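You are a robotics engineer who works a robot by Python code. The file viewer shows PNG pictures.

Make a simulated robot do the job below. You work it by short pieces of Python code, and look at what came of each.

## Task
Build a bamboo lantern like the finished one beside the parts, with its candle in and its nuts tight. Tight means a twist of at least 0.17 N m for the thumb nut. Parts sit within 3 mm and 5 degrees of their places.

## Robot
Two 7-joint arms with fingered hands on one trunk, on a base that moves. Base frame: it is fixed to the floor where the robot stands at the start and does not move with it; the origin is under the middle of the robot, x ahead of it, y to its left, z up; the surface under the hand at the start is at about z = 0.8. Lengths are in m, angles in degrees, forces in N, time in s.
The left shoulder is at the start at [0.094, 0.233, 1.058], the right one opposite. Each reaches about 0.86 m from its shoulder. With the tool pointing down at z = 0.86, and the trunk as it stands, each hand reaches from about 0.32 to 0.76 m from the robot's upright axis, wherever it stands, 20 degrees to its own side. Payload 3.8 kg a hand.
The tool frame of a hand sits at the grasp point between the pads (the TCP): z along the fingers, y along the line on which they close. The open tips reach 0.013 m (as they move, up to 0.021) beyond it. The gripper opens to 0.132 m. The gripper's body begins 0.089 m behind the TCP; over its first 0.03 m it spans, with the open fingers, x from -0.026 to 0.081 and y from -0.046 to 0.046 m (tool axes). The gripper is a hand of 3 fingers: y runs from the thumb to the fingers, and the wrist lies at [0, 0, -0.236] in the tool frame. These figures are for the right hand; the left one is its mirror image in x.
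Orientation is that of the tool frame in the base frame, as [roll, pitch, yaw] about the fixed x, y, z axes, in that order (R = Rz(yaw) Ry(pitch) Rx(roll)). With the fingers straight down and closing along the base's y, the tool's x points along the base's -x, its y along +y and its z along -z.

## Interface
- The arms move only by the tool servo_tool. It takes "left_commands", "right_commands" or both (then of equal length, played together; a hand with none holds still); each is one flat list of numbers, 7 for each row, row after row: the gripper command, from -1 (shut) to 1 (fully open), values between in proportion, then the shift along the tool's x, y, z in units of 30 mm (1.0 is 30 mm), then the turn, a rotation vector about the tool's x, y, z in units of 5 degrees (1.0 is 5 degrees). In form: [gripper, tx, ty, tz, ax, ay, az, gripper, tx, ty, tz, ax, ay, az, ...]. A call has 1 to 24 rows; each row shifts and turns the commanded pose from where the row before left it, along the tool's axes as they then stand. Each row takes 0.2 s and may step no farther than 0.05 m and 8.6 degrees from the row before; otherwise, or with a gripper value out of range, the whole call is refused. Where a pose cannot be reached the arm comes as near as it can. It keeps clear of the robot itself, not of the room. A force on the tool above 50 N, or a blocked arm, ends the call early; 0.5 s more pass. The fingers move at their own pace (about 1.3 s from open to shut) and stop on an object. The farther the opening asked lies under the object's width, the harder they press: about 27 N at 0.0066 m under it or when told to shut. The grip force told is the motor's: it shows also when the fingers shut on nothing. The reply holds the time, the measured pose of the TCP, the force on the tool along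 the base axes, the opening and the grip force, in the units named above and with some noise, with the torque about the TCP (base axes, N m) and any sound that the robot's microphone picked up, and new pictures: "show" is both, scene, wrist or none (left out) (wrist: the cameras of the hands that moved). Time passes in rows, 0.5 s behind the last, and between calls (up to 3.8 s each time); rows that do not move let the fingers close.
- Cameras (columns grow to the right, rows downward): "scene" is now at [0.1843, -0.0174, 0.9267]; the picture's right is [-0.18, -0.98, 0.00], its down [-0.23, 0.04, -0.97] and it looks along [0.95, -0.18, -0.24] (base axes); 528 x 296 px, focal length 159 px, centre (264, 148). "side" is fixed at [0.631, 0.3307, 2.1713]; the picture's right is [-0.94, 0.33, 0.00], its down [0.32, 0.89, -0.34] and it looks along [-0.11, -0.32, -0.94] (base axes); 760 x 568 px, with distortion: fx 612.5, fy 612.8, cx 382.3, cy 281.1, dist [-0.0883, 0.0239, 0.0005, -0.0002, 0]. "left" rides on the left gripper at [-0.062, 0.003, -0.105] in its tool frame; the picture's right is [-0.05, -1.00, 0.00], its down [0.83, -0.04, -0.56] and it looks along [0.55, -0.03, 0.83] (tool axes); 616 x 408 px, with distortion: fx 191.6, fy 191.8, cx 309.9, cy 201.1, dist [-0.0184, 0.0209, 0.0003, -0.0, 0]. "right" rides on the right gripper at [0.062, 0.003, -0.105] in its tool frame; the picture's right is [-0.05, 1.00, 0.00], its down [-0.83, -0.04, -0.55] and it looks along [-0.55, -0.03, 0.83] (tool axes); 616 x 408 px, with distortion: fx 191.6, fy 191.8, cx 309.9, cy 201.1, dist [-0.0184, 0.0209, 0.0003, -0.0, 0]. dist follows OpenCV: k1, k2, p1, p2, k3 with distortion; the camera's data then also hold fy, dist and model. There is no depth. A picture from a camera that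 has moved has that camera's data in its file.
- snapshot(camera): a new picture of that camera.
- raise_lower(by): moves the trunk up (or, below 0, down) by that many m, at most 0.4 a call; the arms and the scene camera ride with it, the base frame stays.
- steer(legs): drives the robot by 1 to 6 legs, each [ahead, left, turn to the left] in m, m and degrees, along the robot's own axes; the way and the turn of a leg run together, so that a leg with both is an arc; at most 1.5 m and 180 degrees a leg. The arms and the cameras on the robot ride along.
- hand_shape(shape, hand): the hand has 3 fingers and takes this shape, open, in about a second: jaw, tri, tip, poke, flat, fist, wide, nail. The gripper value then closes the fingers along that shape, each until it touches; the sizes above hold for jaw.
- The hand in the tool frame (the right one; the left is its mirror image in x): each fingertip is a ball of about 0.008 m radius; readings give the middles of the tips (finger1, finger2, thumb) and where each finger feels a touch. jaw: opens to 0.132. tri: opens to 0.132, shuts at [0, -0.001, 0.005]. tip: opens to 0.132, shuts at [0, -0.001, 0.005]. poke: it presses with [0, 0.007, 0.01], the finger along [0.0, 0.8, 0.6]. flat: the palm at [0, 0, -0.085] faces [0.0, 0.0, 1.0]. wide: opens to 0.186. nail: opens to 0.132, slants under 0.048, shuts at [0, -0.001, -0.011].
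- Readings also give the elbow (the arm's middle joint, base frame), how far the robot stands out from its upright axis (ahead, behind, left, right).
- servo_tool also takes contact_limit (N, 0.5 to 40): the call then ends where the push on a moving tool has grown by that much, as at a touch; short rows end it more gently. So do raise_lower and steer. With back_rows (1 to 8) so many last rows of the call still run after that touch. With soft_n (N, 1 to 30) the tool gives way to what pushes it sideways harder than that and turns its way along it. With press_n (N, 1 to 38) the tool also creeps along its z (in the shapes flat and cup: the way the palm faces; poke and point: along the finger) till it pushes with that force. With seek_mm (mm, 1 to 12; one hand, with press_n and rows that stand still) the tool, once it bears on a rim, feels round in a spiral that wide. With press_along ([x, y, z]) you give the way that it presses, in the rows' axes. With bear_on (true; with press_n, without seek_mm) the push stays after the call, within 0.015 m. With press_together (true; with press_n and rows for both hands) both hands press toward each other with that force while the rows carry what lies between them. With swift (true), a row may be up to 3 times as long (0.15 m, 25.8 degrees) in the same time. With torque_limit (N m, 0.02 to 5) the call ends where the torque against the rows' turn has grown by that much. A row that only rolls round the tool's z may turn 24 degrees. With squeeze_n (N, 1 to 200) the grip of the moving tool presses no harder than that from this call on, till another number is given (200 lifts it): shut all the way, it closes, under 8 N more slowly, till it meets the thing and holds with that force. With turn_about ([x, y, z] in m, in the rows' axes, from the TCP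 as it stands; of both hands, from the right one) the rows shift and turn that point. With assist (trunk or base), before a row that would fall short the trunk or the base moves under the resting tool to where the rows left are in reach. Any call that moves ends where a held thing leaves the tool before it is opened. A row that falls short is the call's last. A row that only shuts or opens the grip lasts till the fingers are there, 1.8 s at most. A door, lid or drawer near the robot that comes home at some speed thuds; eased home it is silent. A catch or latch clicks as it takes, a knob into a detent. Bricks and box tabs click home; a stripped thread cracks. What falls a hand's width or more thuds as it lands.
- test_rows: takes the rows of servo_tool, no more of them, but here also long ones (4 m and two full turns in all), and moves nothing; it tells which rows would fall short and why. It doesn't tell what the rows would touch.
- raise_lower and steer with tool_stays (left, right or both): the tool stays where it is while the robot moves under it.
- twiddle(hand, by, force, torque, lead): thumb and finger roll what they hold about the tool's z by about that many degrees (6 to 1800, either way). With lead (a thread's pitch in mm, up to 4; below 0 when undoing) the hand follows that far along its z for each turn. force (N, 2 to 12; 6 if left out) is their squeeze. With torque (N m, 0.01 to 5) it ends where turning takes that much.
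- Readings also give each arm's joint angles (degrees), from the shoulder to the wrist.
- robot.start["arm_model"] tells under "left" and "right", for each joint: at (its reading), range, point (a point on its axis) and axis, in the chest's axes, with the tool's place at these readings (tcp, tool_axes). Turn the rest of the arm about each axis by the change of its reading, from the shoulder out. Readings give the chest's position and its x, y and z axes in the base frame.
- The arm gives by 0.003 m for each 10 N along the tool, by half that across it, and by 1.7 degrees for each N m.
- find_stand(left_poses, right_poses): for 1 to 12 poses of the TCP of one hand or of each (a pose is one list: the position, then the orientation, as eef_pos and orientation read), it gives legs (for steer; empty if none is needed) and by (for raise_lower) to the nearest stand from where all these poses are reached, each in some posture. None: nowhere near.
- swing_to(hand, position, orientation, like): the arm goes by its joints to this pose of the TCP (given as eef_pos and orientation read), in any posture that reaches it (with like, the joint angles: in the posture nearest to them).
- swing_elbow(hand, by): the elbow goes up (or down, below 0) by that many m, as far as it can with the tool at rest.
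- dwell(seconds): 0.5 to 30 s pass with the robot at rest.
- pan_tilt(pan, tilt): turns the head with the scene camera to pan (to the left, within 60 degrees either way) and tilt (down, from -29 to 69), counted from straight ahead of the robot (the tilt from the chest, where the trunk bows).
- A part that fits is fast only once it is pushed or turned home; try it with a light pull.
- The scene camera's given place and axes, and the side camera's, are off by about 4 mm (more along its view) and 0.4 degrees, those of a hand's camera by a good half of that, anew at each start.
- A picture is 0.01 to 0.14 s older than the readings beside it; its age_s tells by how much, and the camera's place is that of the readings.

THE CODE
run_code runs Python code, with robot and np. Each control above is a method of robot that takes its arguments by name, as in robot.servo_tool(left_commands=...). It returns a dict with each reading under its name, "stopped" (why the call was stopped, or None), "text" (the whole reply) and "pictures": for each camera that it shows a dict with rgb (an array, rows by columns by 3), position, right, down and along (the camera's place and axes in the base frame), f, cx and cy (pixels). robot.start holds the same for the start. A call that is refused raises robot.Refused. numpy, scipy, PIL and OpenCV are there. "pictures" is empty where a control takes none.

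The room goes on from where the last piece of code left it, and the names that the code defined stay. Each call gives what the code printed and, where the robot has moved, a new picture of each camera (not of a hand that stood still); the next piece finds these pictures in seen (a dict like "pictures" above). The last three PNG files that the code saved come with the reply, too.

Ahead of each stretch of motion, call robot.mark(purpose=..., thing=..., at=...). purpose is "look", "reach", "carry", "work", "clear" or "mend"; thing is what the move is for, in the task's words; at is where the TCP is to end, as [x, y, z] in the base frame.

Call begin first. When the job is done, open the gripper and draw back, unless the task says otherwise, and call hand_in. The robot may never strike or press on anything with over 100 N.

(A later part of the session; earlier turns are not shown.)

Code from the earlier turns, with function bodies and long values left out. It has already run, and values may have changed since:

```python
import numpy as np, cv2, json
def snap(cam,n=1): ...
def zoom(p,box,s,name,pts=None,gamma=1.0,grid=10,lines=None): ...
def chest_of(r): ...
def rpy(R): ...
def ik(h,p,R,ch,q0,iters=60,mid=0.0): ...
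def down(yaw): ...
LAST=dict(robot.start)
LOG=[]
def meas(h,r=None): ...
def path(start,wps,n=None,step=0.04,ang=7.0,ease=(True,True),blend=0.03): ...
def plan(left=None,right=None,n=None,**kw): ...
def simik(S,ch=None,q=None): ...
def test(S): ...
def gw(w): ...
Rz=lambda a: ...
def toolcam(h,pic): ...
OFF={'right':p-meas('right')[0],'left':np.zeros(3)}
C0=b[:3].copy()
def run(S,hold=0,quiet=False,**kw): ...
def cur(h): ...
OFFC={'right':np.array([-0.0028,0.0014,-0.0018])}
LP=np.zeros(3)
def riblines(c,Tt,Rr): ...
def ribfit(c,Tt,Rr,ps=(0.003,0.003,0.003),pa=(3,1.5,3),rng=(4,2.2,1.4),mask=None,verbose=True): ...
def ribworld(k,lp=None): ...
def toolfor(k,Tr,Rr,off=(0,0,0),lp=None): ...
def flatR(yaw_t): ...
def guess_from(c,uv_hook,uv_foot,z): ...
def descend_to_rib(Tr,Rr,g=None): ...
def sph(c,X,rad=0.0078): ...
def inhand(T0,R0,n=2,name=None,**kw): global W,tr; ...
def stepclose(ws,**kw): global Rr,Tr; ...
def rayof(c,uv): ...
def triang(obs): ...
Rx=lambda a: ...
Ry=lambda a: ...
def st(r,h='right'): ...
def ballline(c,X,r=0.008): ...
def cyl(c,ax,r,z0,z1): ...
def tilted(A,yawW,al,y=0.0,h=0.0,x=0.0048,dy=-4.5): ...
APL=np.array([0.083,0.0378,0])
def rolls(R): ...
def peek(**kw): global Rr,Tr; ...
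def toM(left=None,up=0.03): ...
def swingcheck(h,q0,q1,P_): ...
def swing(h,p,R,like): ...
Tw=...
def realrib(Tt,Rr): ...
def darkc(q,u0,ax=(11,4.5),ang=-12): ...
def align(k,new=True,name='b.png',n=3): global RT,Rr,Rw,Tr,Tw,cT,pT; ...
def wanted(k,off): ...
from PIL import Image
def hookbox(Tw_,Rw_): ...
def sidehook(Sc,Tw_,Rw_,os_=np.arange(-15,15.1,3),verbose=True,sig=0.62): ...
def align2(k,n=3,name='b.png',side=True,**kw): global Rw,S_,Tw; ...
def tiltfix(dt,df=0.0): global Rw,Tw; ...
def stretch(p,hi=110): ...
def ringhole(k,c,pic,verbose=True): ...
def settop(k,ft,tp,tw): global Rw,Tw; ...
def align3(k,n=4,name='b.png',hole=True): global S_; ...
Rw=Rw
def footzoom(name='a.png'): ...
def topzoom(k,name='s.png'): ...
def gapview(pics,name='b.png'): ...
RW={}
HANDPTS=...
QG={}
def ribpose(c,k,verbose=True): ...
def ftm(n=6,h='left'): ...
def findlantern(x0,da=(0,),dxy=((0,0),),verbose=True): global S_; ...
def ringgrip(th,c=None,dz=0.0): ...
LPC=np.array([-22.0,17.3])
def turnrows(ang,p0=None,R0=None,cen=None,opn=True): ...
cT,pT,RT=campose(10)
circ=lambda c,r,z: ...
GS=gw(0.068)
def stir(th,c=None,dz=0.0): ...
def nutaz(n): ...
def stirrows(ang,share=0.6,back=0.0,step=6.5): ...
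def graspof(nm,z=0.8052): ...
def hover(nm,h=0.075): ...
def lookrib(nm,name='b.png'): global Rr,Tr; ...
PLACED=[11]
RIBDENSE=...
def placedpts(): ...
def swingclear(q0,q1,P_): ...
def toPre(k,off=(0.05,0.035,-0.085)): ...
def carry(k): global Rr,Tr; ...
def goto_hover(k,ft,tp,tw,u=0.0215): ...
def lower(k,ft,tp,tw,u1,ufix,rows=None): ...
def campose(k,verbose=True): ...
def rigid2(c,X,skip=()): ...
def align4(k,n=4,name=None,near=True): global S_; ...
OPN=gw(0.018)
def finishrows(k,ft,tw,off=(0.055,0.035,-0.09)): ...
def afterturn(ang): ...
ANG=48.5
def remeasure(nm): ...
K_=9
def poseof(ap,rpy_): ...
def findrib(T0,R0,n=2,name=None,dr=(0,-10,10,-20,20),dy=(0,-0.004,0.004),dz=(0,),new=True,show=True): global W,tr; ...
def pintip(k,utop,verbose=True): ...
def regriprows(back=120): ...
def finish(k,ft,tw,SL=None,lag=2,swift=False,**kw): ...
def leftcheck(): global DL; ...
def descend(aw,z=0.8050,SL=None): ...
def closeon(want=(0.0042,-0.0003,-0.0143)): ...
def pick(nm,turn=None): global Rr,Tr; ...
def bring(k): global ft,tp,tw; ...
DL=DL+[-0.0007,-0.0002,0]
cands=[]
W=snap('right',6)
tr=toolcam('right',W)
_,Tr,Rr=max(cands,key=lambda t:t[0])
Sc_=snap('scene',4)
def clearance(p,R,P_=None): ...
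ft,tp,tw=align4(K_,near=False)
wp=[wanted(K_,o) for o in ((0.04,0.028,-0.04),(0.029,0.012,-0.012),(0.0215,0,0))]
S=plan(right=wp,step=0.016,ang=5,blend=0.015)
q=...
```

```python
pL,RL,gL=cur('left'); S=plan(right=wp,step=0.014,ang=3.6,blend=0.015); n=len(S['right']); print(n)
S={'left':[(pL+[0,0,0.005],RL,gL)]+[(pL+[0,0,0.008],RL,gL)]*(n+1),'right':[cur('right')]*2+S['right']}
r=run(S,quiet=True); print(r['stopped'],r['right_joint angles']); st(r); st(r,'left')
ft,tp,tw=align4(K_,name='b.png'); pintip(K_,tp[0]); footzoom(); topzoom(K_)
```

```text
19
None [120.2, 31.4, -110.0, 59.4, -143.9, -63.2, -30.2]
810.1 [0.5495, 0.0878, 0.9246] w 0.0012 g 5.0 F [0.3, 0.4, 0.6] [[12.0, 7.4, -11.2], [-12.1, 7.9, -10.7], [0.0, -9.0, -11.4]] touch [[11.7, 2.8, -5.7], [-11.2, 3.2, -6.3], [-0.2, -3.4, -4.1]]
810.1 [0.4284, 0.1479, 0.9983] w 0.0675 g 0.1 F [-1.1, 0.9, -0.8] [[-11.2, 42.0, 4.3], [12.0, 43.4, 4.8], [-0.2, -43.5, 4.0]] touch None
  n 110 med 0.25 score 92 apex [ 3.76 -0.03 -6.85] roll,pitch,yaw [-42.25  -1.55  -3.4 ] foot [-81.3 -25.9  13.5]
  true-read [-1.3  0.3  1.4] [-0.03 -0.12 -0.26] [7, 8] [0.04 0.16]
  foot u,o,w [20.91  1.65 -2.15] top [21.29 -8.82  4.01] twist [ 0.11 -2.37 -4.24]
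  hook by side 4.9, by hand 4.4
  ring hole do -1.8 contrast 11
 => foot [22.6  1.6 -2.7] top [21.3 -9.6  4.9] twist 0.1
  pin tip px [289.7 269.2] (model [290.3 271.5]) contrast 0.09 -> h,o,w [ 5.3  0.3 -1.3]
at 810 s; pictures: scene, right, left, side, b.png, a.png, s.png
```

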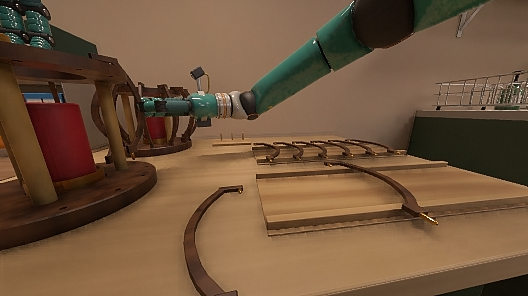

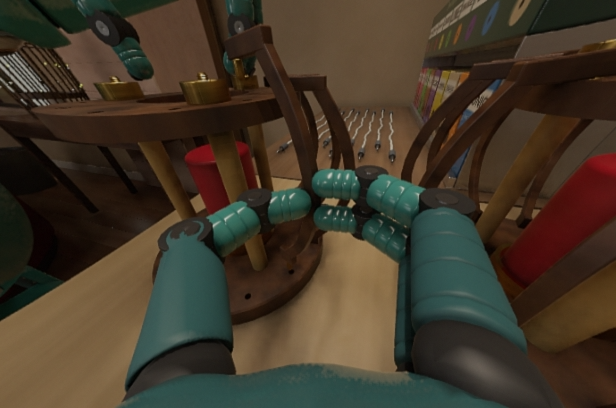

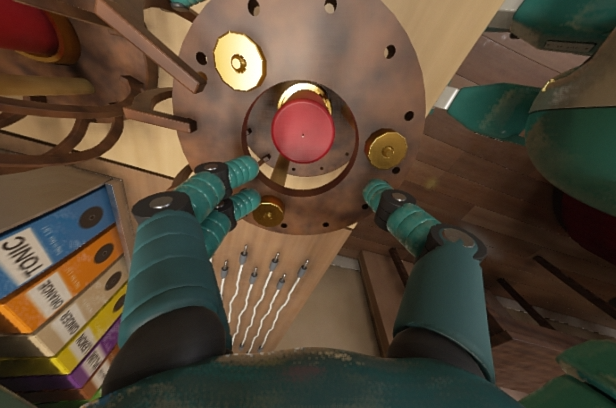

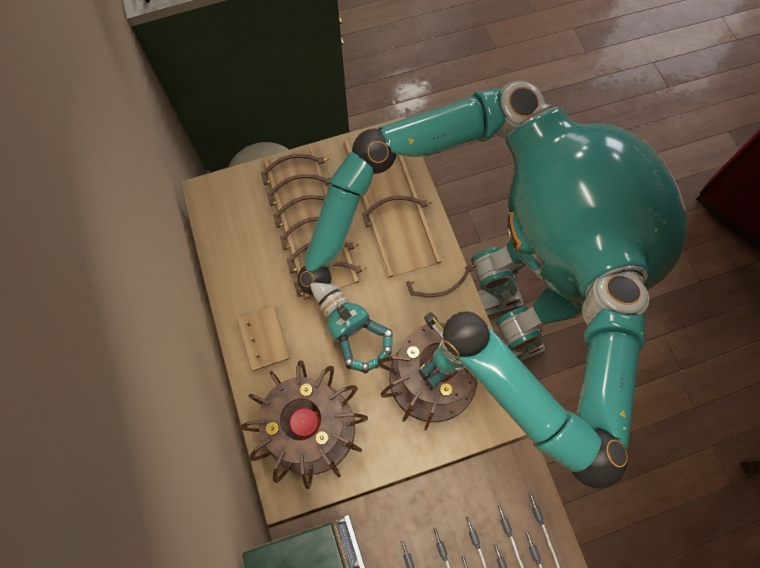

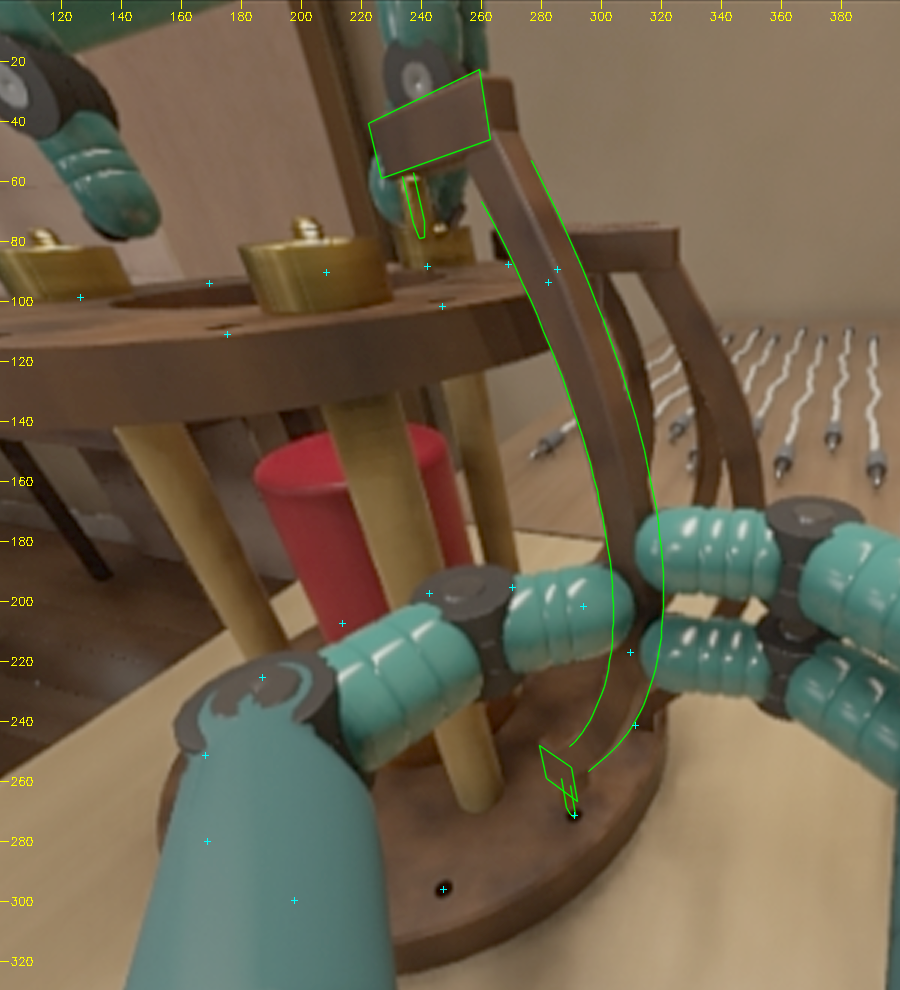

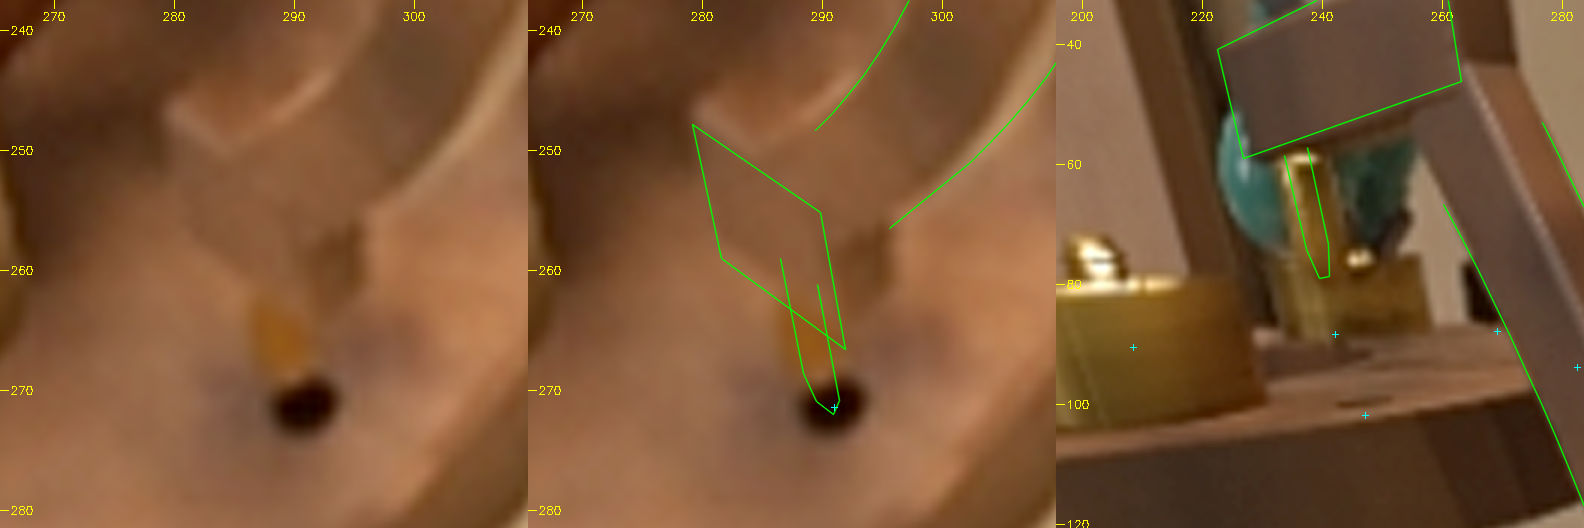

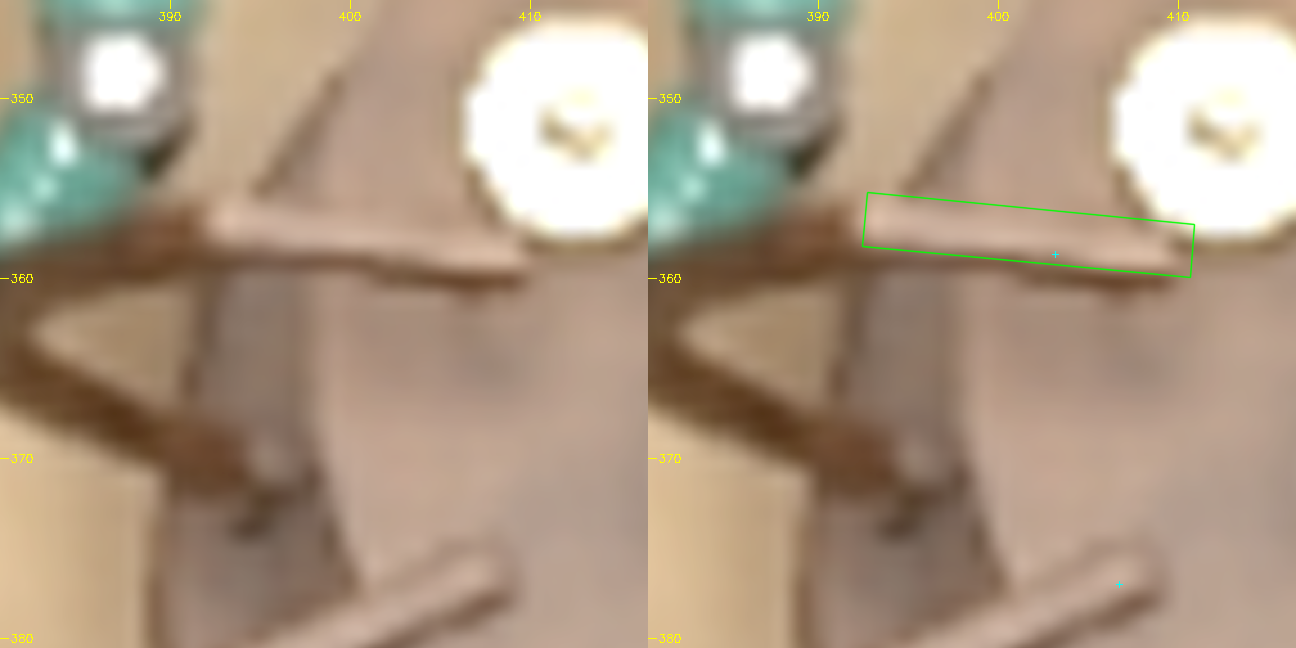

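```python
def settop(k,ft,tp,tw):
    global Tw,Rw
    Hk,Rd=ribworld(k); Tw=Hk+Rd@np.array(ft)*1e-3; t=np.radians(tw)
    do=tp[1]-ft[1]-13.6*(1-np.cos(t)); dw=tp[2]-ft[2]+13.6*np.sin(t)
    Rw=Rd@Ry(-np.degrees(dw/152.3))@Rz(np.degrees(do/152.3))@Rx(tw)
settop(K_,[20.7,0.2,-1.0],[20.5,-8.8,4.9],0.1); p,R=wanted(K_,(0.0198,0,0)); print(clearance(p+OFFC['right'],R))
r=run(plan(right=[(p,R)],n=4),quiet=True); st(r)
ft,tp,tw=align4(K_); pintip(K_,tp[0]); footzoom(); topzoom(K_); print(ringhole(K_,cT,W))
```

```text
(np.float64(0.055), np.float64(0.011))
811.3 [0.5527, 0.0842, 0.9205] w 0.0012 g 4.7 F [0.4, -0.1, -0.1] [[12.0, 7.4, -11.2], [-12.1, 7.9, -10.7], [0.0, -9.0, -11.4]] touch [[11.2, 4.4, -6.1], [-10.3, 3.1, -5.7], [-0.9, -3.6, -5.1]]
  n 111 med 0.24 score 95 apex [ 3.46 -0.01 -7.09] roll,pitch,yaw [-42.37  -1.23  -2.93] foot [-81.3 -26.   14.2]
  true-read [-0.3  0.4  1.1] [-0.03 -0.15 -0.28] [7, 8] [0.04 0.3 ]
  foot u,o,w [17.99  1.59  0.23] top [19.82  1.26 -0.78] twist [-0.08  0.37 -0.41]
  hook by side 0.2, by hand -0.4
 => foot [19.7  1.5 -0.4] top [19.8  0.3  0.2] twist -0.1
  pin tip px [289.7 269.2] (model [290.2 270.8]) contrast 0.08 -> h,o,w [3.8 0.9 0.7]
  ring hole du 0.05 do -2.04 contrast 4.3 cam above ring 2.5 [[242.5  97.3]]
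(np.float64(0.05000000000000071), np.float64(-2.04049955278788), np.float64(4.331180839839433))
at 811 s; pictures: scene, right, side, a.png, s.png
```

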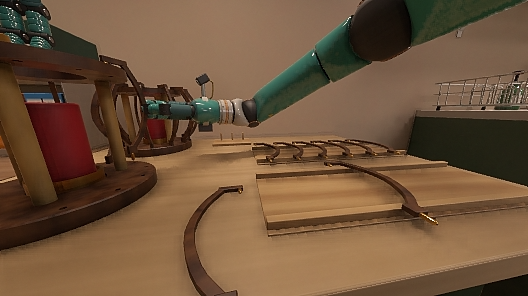

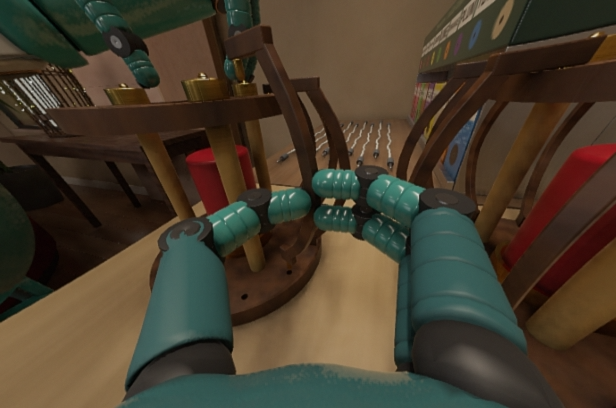

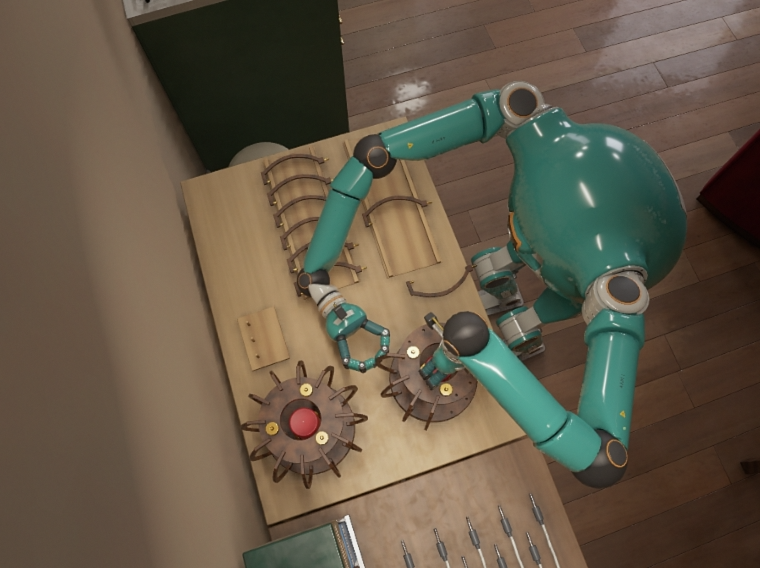

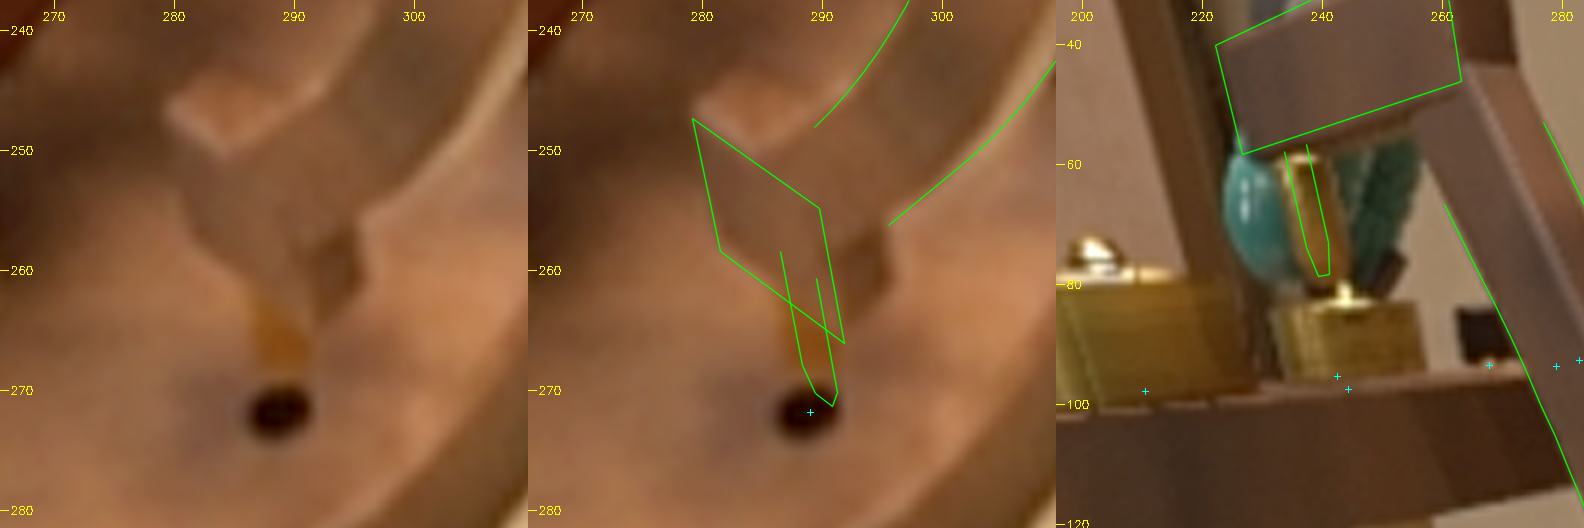

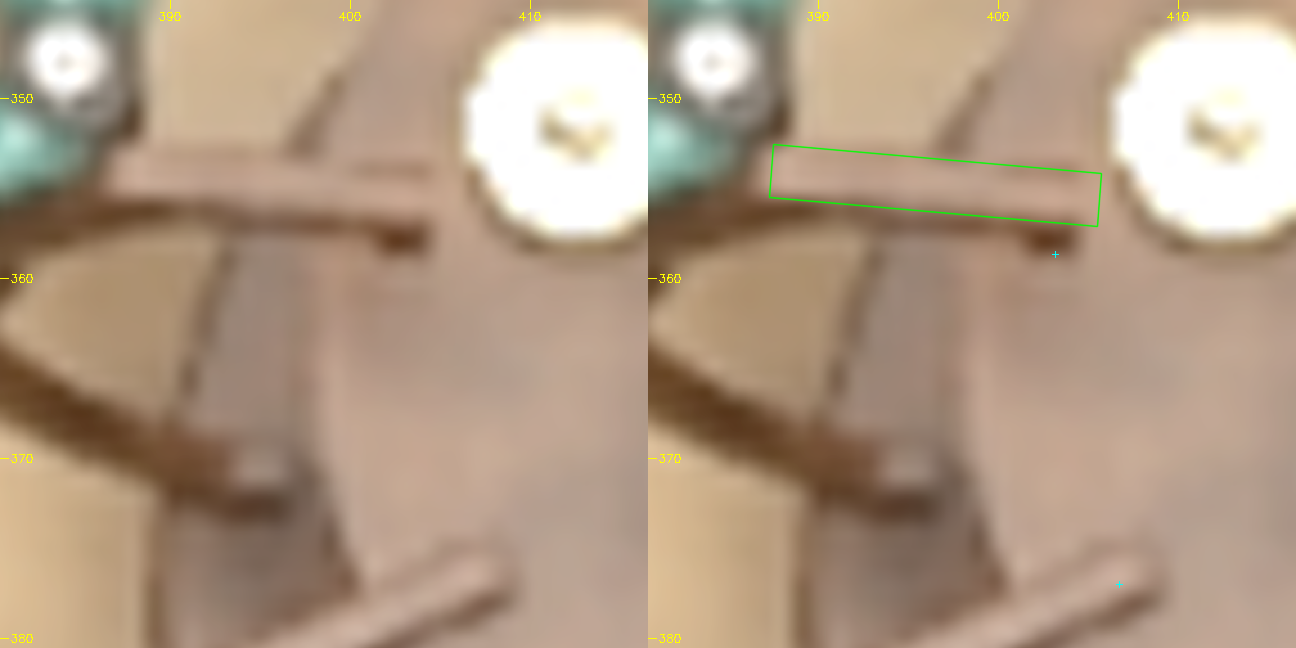

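```python
r=lower(K_,np.array([19.3,0.8,1.0]),np.array([19.3,1.1,0.6]),0.0,12.6,17.5)
ft,tp,tw=align4(K_); footzoom(); topzoom(K_)
```

```text
812.5 [0.5534, 0.086, 0.9143] w 0.0008 g 4.8 F [0.1, -0.8, 0.3] [[12.0, 7.4, -11.2], [-12.1, 7.9, -10.7], [0.0, -9.0, -11.4]] touch [[10.9, 4.0, -5.6], [-10.4, 3.8, -6.3], [1.9, -3.8, -4.0]]
  n 111 med 0.23 score 101 apex [ 3.5   0.07 -6.8 ] roll,pitch,yaw [-41.74  -1.47  -3.28] foot [-81.5 -26.   13.5]
  true-read [-2.7  0.   1.6] [-0.05 -0.06 -0.26] [7, 8] [0.13 0.41]
  foot u,o,w [12.12 -0.15  0.12] top [13.85 -1.47 -0.28] twist [ 0.79  0.06 -0.78]
  hook by side 0.2, by hand 0.1
 => foot [13.8 -0.3 -0.5] top [13.9 -1.6  0.2] twist 0.8
at 813 s; pictures: scene, right, side, a.png, s.png
```

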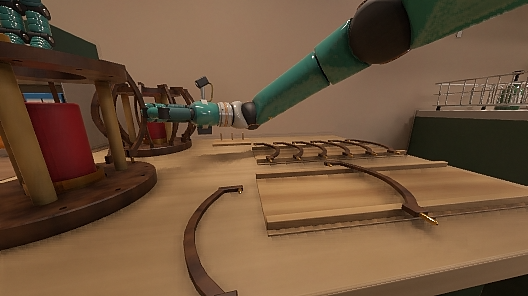

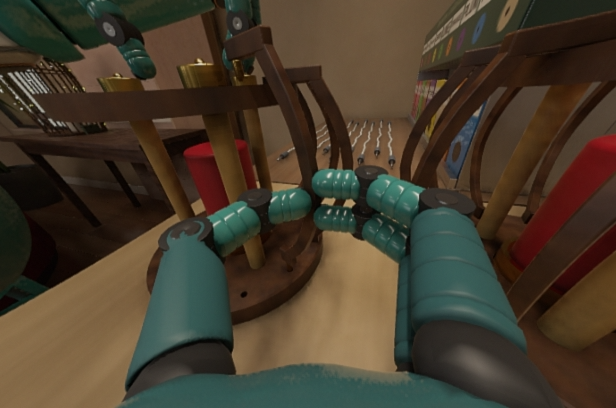

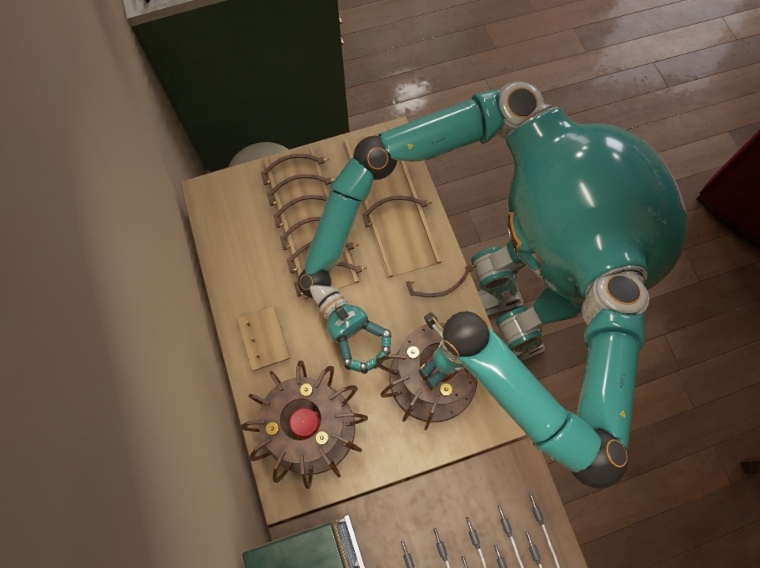

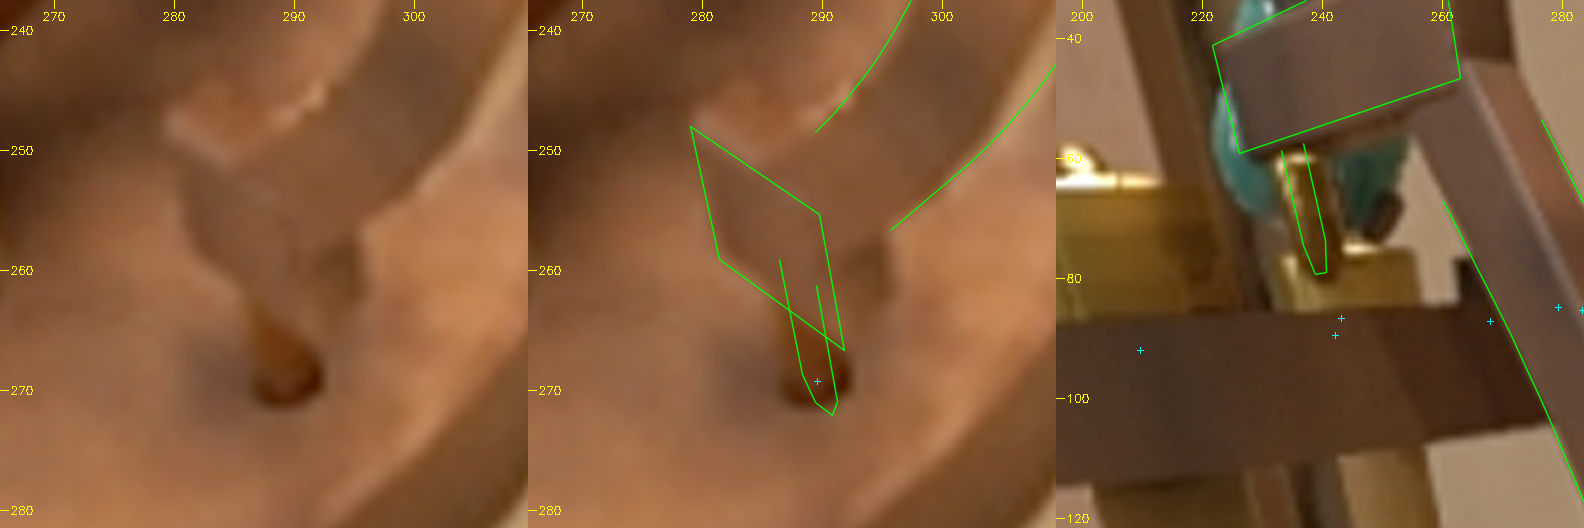

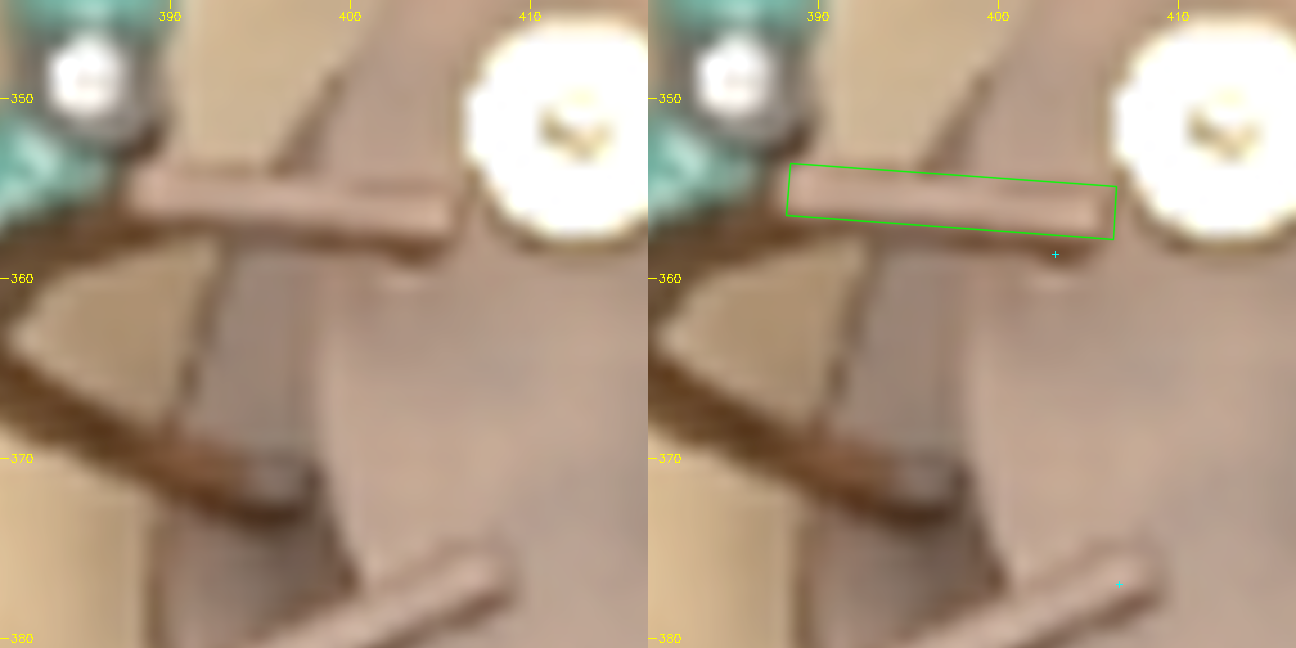

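```python
r=lower(K_,np.array([13.3,-0.2,0]),np.array([13.3,-0.9,0.2]),0.0,5.5,12.2)
ft,tp,tw=align4(K_); footzoom(); topzoom(K_)
```

```text
813.8 [0.5529, 0.0847, 0.9062] w 0.0001 g 5.1 F [0.1, 0.4, -0.3] [[12.0, 7.4, -11.2], [-12.1, 7.9, -10.7], [0.0, -9.0, -11.4]] touch [[11.7, 3.0, -5.7], [-11.1, 2.6, -5.9], [-0.4, -4.0, -3.8]]
  n 92 med 0.21 score 82 apex [ 3.21 -0.65 -6.23] roll,pitch,yaw [-43.21  -1.68  -3.6 ] foot [-82.  -26.1  14.2]
  true-read [-2.1  0.5  1.9] [-0.02 -0.08 -0.24] [7] [0.04]
  foot u,o,w [ 3.84 -0.17 -0.07] top [ 5.5  -2.24  0.67] twist [-0.76 -0.21 -1.07]
  hook by side -0.0, by hand 1.1
 => foot [ 5.5 -0.3 -0.7] top [ 5.5 -0.3 -0. ] twist -0.8
at 814 s; pictures: scene, right, side, a.png, s.png
```

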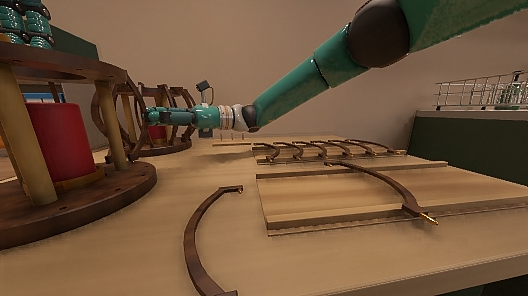

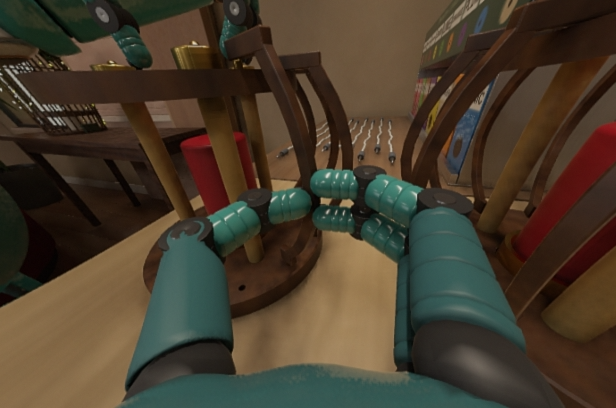

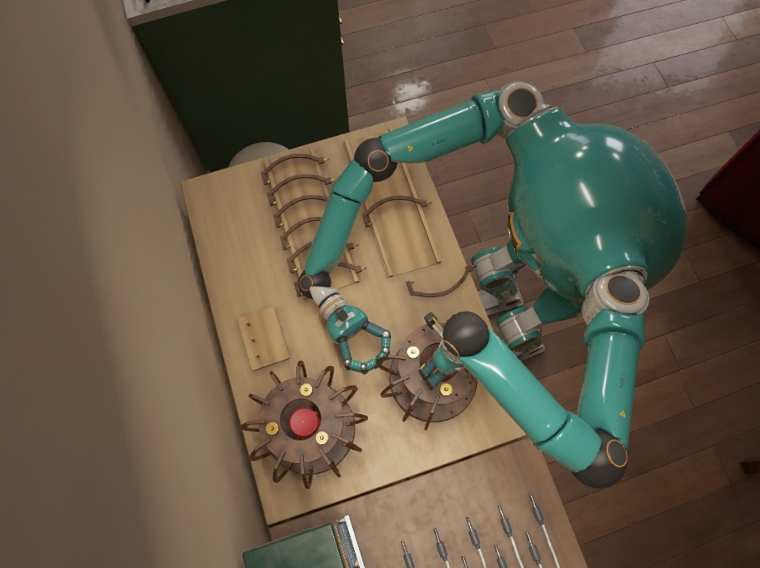

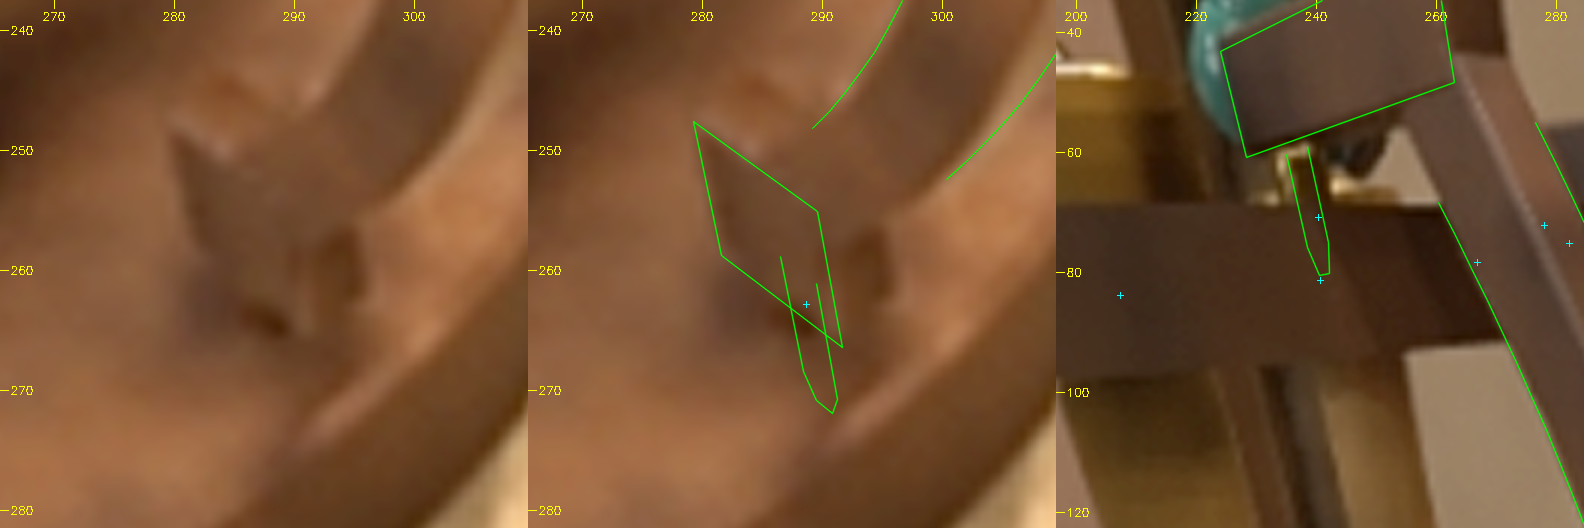

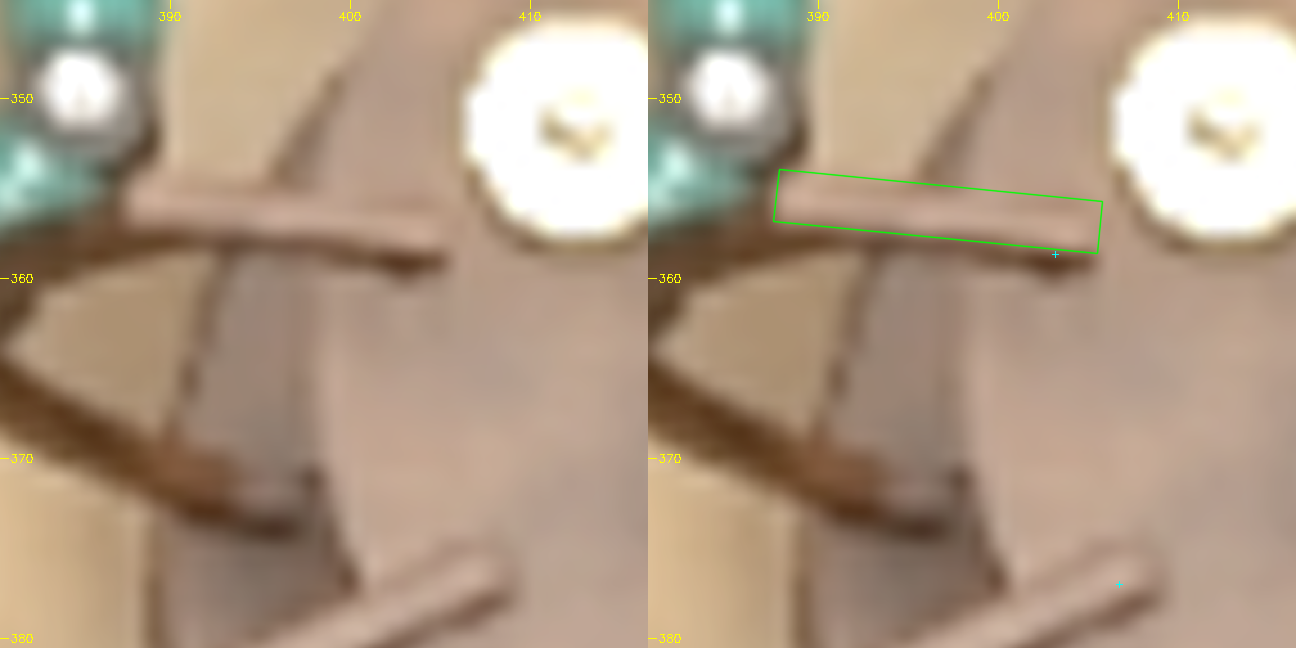

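```python
UP=0.008
def stirrows(ang,share=0.6,back=8.0,step=6.5):
    pL,RL,gL=cur('left'); th0=rpy(RL)[2]+90.7; n=min('ABC',key=lambda n:abs((nutaz(n)-th0+180)%360-180)); th1=th0+(nutaz(n)-th0+180)%360-180
    th2=th1+ang-LP[2]+stirrows.lead; d=np.r_[share*(LPC-LP[:2])*1e-3,0]; d*=min(1,0.006/max(np.linalg.norm(d),1e-9)); S=[]
    p0,R0=stir(th0)
    if pL[2]-p0[2]>0.002: S=[(pL+(p0-pL)*f,R0,GS) for f in (0.6,1.0)]; e0=np.zeros(3)
    else: e0=pL-p0
    N=int(np.ceil((th2-th0)/step))+1; w=np.ones(N); w[0]=0.5; w[-1]=0.45; ths=th0+(th2-th0)*np.cumsum(w)/w.sum()
    for t in ths:
        f=np.clip((t-th1)/(th2-th1),0,1); p,R=stir(t,C0+d*f); S.append((p+e0*max(0,1-(t-th0)/5),R,GS))
    if back: S+=[S[-1],stir(th2-back*0.55,C0+d,0.002)+(GS,),stir(th2-back,C0+d,UP)+(GS,)]
    return S
stirrows.lead=4.6
pc,Rcm,g=cur('right'); p1=pc-[0,0,0.005]
SR=[(pc-[0,0,0.0025],Rcm,g),(p1,Rcm,g)]+[(p1,Rcm,gw(w)) for w in (0.007,0.013,0.018)]; n0=len(SR)
pM=p1-Rcm[:,2]*0.035+[0,0,0.006]; R2=Rz(-20)@Rcm; p2=np.array([0.562,-0.015,0.965])
SR+=path((p1,Rcm,OPN),[(pM,Rcm,OPN),(p2,R2,OPN)],step=0.022,ang=5,blend=0.02)
print([clearance(p+OFFC['right'],R)[1] for p,R,g in SR]); q=np.array(LAST['right_joint angles'],float)
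for p,R,g in SR: q,e,pts=ik('right',p,R,chest_of(LAST),q,25,0.2)
p,R=graspof('N2'); q1,e,_=ik('right',p+[0,0,0.075],R,chest_of(LAST),QG['N2'],mid=0.05); print(q.round(0),q1.round(0)); print(swingcheck('right',q,q1,HANDPTS))
```

```text
[np.float64(0.012), np.float64(0.012), np.float64(0.012), np.float64(0.012), np.float64(0.012), np.float64(0.014), np.float64(0.02), np.float64(0.031), np.float64(0.043), np.float64(0.059), np.float64(0.077), np.float64(0.09), np.float64(0.094)]
[ 121.   58. -108.   93. -128.  -44.  -48.] [116.  90. -73. 135. -76.  88. -11.]
[[0.9   0.914 0.91  0.889 0.871 0.86  0.859 0.868 0.883]
 [0.172 0.188 0.21  0.23  0.247 0.266 0.292 0.331 0.385]
 [0.211 0.215 0.227 0.256 0.29  0.332 0.388 0.453 0.522]]
at 814 s; pictures: none, as the robot has not moved
```

```python
ANG=108.5; SL=[cur('left')]*(n0)+stirrows(ANG); N=max(len(SL),len(SR)); robot.mark(purpose='clear',thing='rib',at=[float(x) for x in p2])
r=run({'left':SL+[SL[-1]]*(N-len(SL)),'right':SR+[SR[-1]]*(N-len(SR))},quiet=True); print(r['stopped']); st(r); st(r,'left'); PLACED.append(K_); afterturn(ANG)
K_=7; pick('N2'); bring(K_)
```

```text
None
818.6 [0.5616, -0.0149, 0.9649] w 0.016 g 0.1 F [0.2, 0.5, -0.1] [[12.2, 16.2, -11.1], [-11.7, 17.4, -9.6], [0.0, -17.9, -11.0]] touch None
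818.6 [0.4242, 0.1399, 0.9981] w 0.0675 g 0.1 F [-0.3, 0.0, 0.4] [[-11.2, 42.0, 4.3], [12.5, 41.8, 6.1], [-0.2, -43.5, 4.0]] touch None
lantern [-23.13  16.68 109.49] n 8 good 5.7 med 0.30
twists [(11, 2.3), (10, 2.2), (9, 3.7), (8, 0.6)]
  side N2 [-0.6  0.3 -0. ] (np.int64(143), np.float64(0.07889909355990898))
  swing [116.  90. -73. 135. -76.  88. -11.] [0.861 0.172 0.211]
t 822.3 stopped: None
  right [0.3823, -0.3156, 0.8792] [178.1, -0.2, -7.1] F [0.0, 0.0, 0.2] T [-0.02, -0.01, -0.01] w 0.0161 g 0.2 q [112.6, 89.3, -69.7, 135.2, -76.1, 89.3, -10.3]
  n 138 med 0.17 score 138 apex [ 3.71 -1.33 63.04] roll,pitch,yaw [ 1.36 -0.62 -4.44] foot [-82.  -32.6  61.4]
  apex by reading [ 0.3861 -0.3168  0.8162] yaw -2.7 side [ 0.3868 -0.3133  0.8215] cmd-read [-0.5  1.2  1. ]
823.9 [0.3828, -0.3175, 0.8034] w 0.0161 g 0.0 F [-0.6, 0.6, 1.0] [[12.2, 16.2, -11.1], [-11.7, 17.4, -9.6], [0.0, -17.9, -11.0]] touch None
  n 129 med 0.25 score 111 apex [  2.05  -1.42 -14.55] roll,pitch,yaw [ 2.01 -0.11 -3.52] foot [-83.1 -34.  -15.9]
825.9 [0.3793, -0.3169, 0.803] w 0.0068 g 4.6 F [0.1, 0.2, -0.5] [[11.8, 10.4, -12.0], [-11.6, 11.8, -10.7], [-0.5, -10.9, -13.0]] touch [[10.3, 4.0, -12.4], [-9.7, 4.6, -12.2], [-0.3, -3.9, -12.7]]
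  n 116 med 0.26 score 102 apex [  4.4   -0.02 -13.34] roll,pitch,yaw [ 2.73 -0.5  -3.71] foot [-80.9 -32.3 -15.6]
  rows 14 rib z [0.826 0.847 0.867 0.882 0.897 0.912 0.925 0.931 0.93  0.927 0.923 0.919 0.916 0.915]
829.2 [0.5196, -0.1016, 0.9463] w 0.0066 g 5.3 F [-0.3, 0.4, -0.1] [[11.8, 10.4, -12.0], [-11.7, 10.3, -10.5], [-0.5, -10.9, -13.0]] touch [[9.8, 3.7, -12.6], [-10.1, 3.8, -10.6], [0.2, -3.6, -12.2]]
  n 115 med 0.25 score 101 apex [ 5.31  0.07 -9.45] roll,pitch,yaw [-1.77 -1.79 -4.45] foot [-80.3 -31.2 -11.2]
  swing [ 106.   61.  -89.  113.  -72.  -22. -110.] [0.89  0.139 0.22 ] [0.857 0.131 0.235] ribs 0.131
831.5 [0.5572, -0.0004, 0.9505] w 0.0046 g 5.2 F [0.1, 0.3, 0.4] [[11.9, 9.7, -10.8], [-11.7, 10.3, -10.5], [-0.4, -9.9, -12.2]] touch [[10.1, 4.1, -9.5], [-10.2, 4.1, -10.8], [0.0, -2.7, -10.6]]
  n 114 med 0.29 score 99 apex [ 4.75 -0.09 -8.4 ] roll,pitch,yaw [ 2.05 -2.3  -4.63] foot [-81.  -30.9 -12.9]
  true-read [-0.7 -1.   0.8] [-0.06 -0.01 -0.4 ] [2, 3, 6, 7] [0.08 0.11 0.3  0.33]
  foot u,o,w [ 48.94  36.45 -84.4 ] top [ 50.83  35.59 -84.26] twist [ 3.36 -0.31 -0.54]
  ring hole alone [-0.1  0.4 -0.5] fit [ 0.   0.3 -0.4] 4
 => foot [ 50.6  36.3 -85. ] top [ 50.8  35.7 -83.9] twist 3.4
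833.3 [0.5605, 0.089, 0.921] w 0.0046 g 4.9 F [-0.2, 1.0, 0.6] [[11.9, 9.7, -10.8], [-11.7, 10.3, -10.5], [-0.4, -9.9, -12.2]] touch [[10.3, 3.3, -10.3], [-10.0, 3.5, -10.7], [-0.2, -3.1, -11.7]]
  n 122 med 0.34 score 106 apex [ 4.56  0.01 -7.77] roll,pitch,yaw [ 3.2  -2.24 -4.56] foot [-81.1 -30.8 -12.8]
  true-read [ 0.  -0.3  1.1] [-0.02 -0.09 -0.37] [1, 7] [0.09 0.29]
  foot u,o,w [19.64  2.51  1.6 ] top [21.57  2.25 -0.29] twist [ 2.71  0.53 -0.36]
  hook by side -0.5, by hand 0.1
 => foot [21.3  2.4  1. ] top [21.6  2.7 -0.5] twist 2.7
  pin tip px [281.5 296.6] (model [282.8 297.8]) contrast 0.09 -> h,o,w [5.6 1.8 1.9]
at 833 s; pictures: scene, right, left, side, a.png, s.png
```

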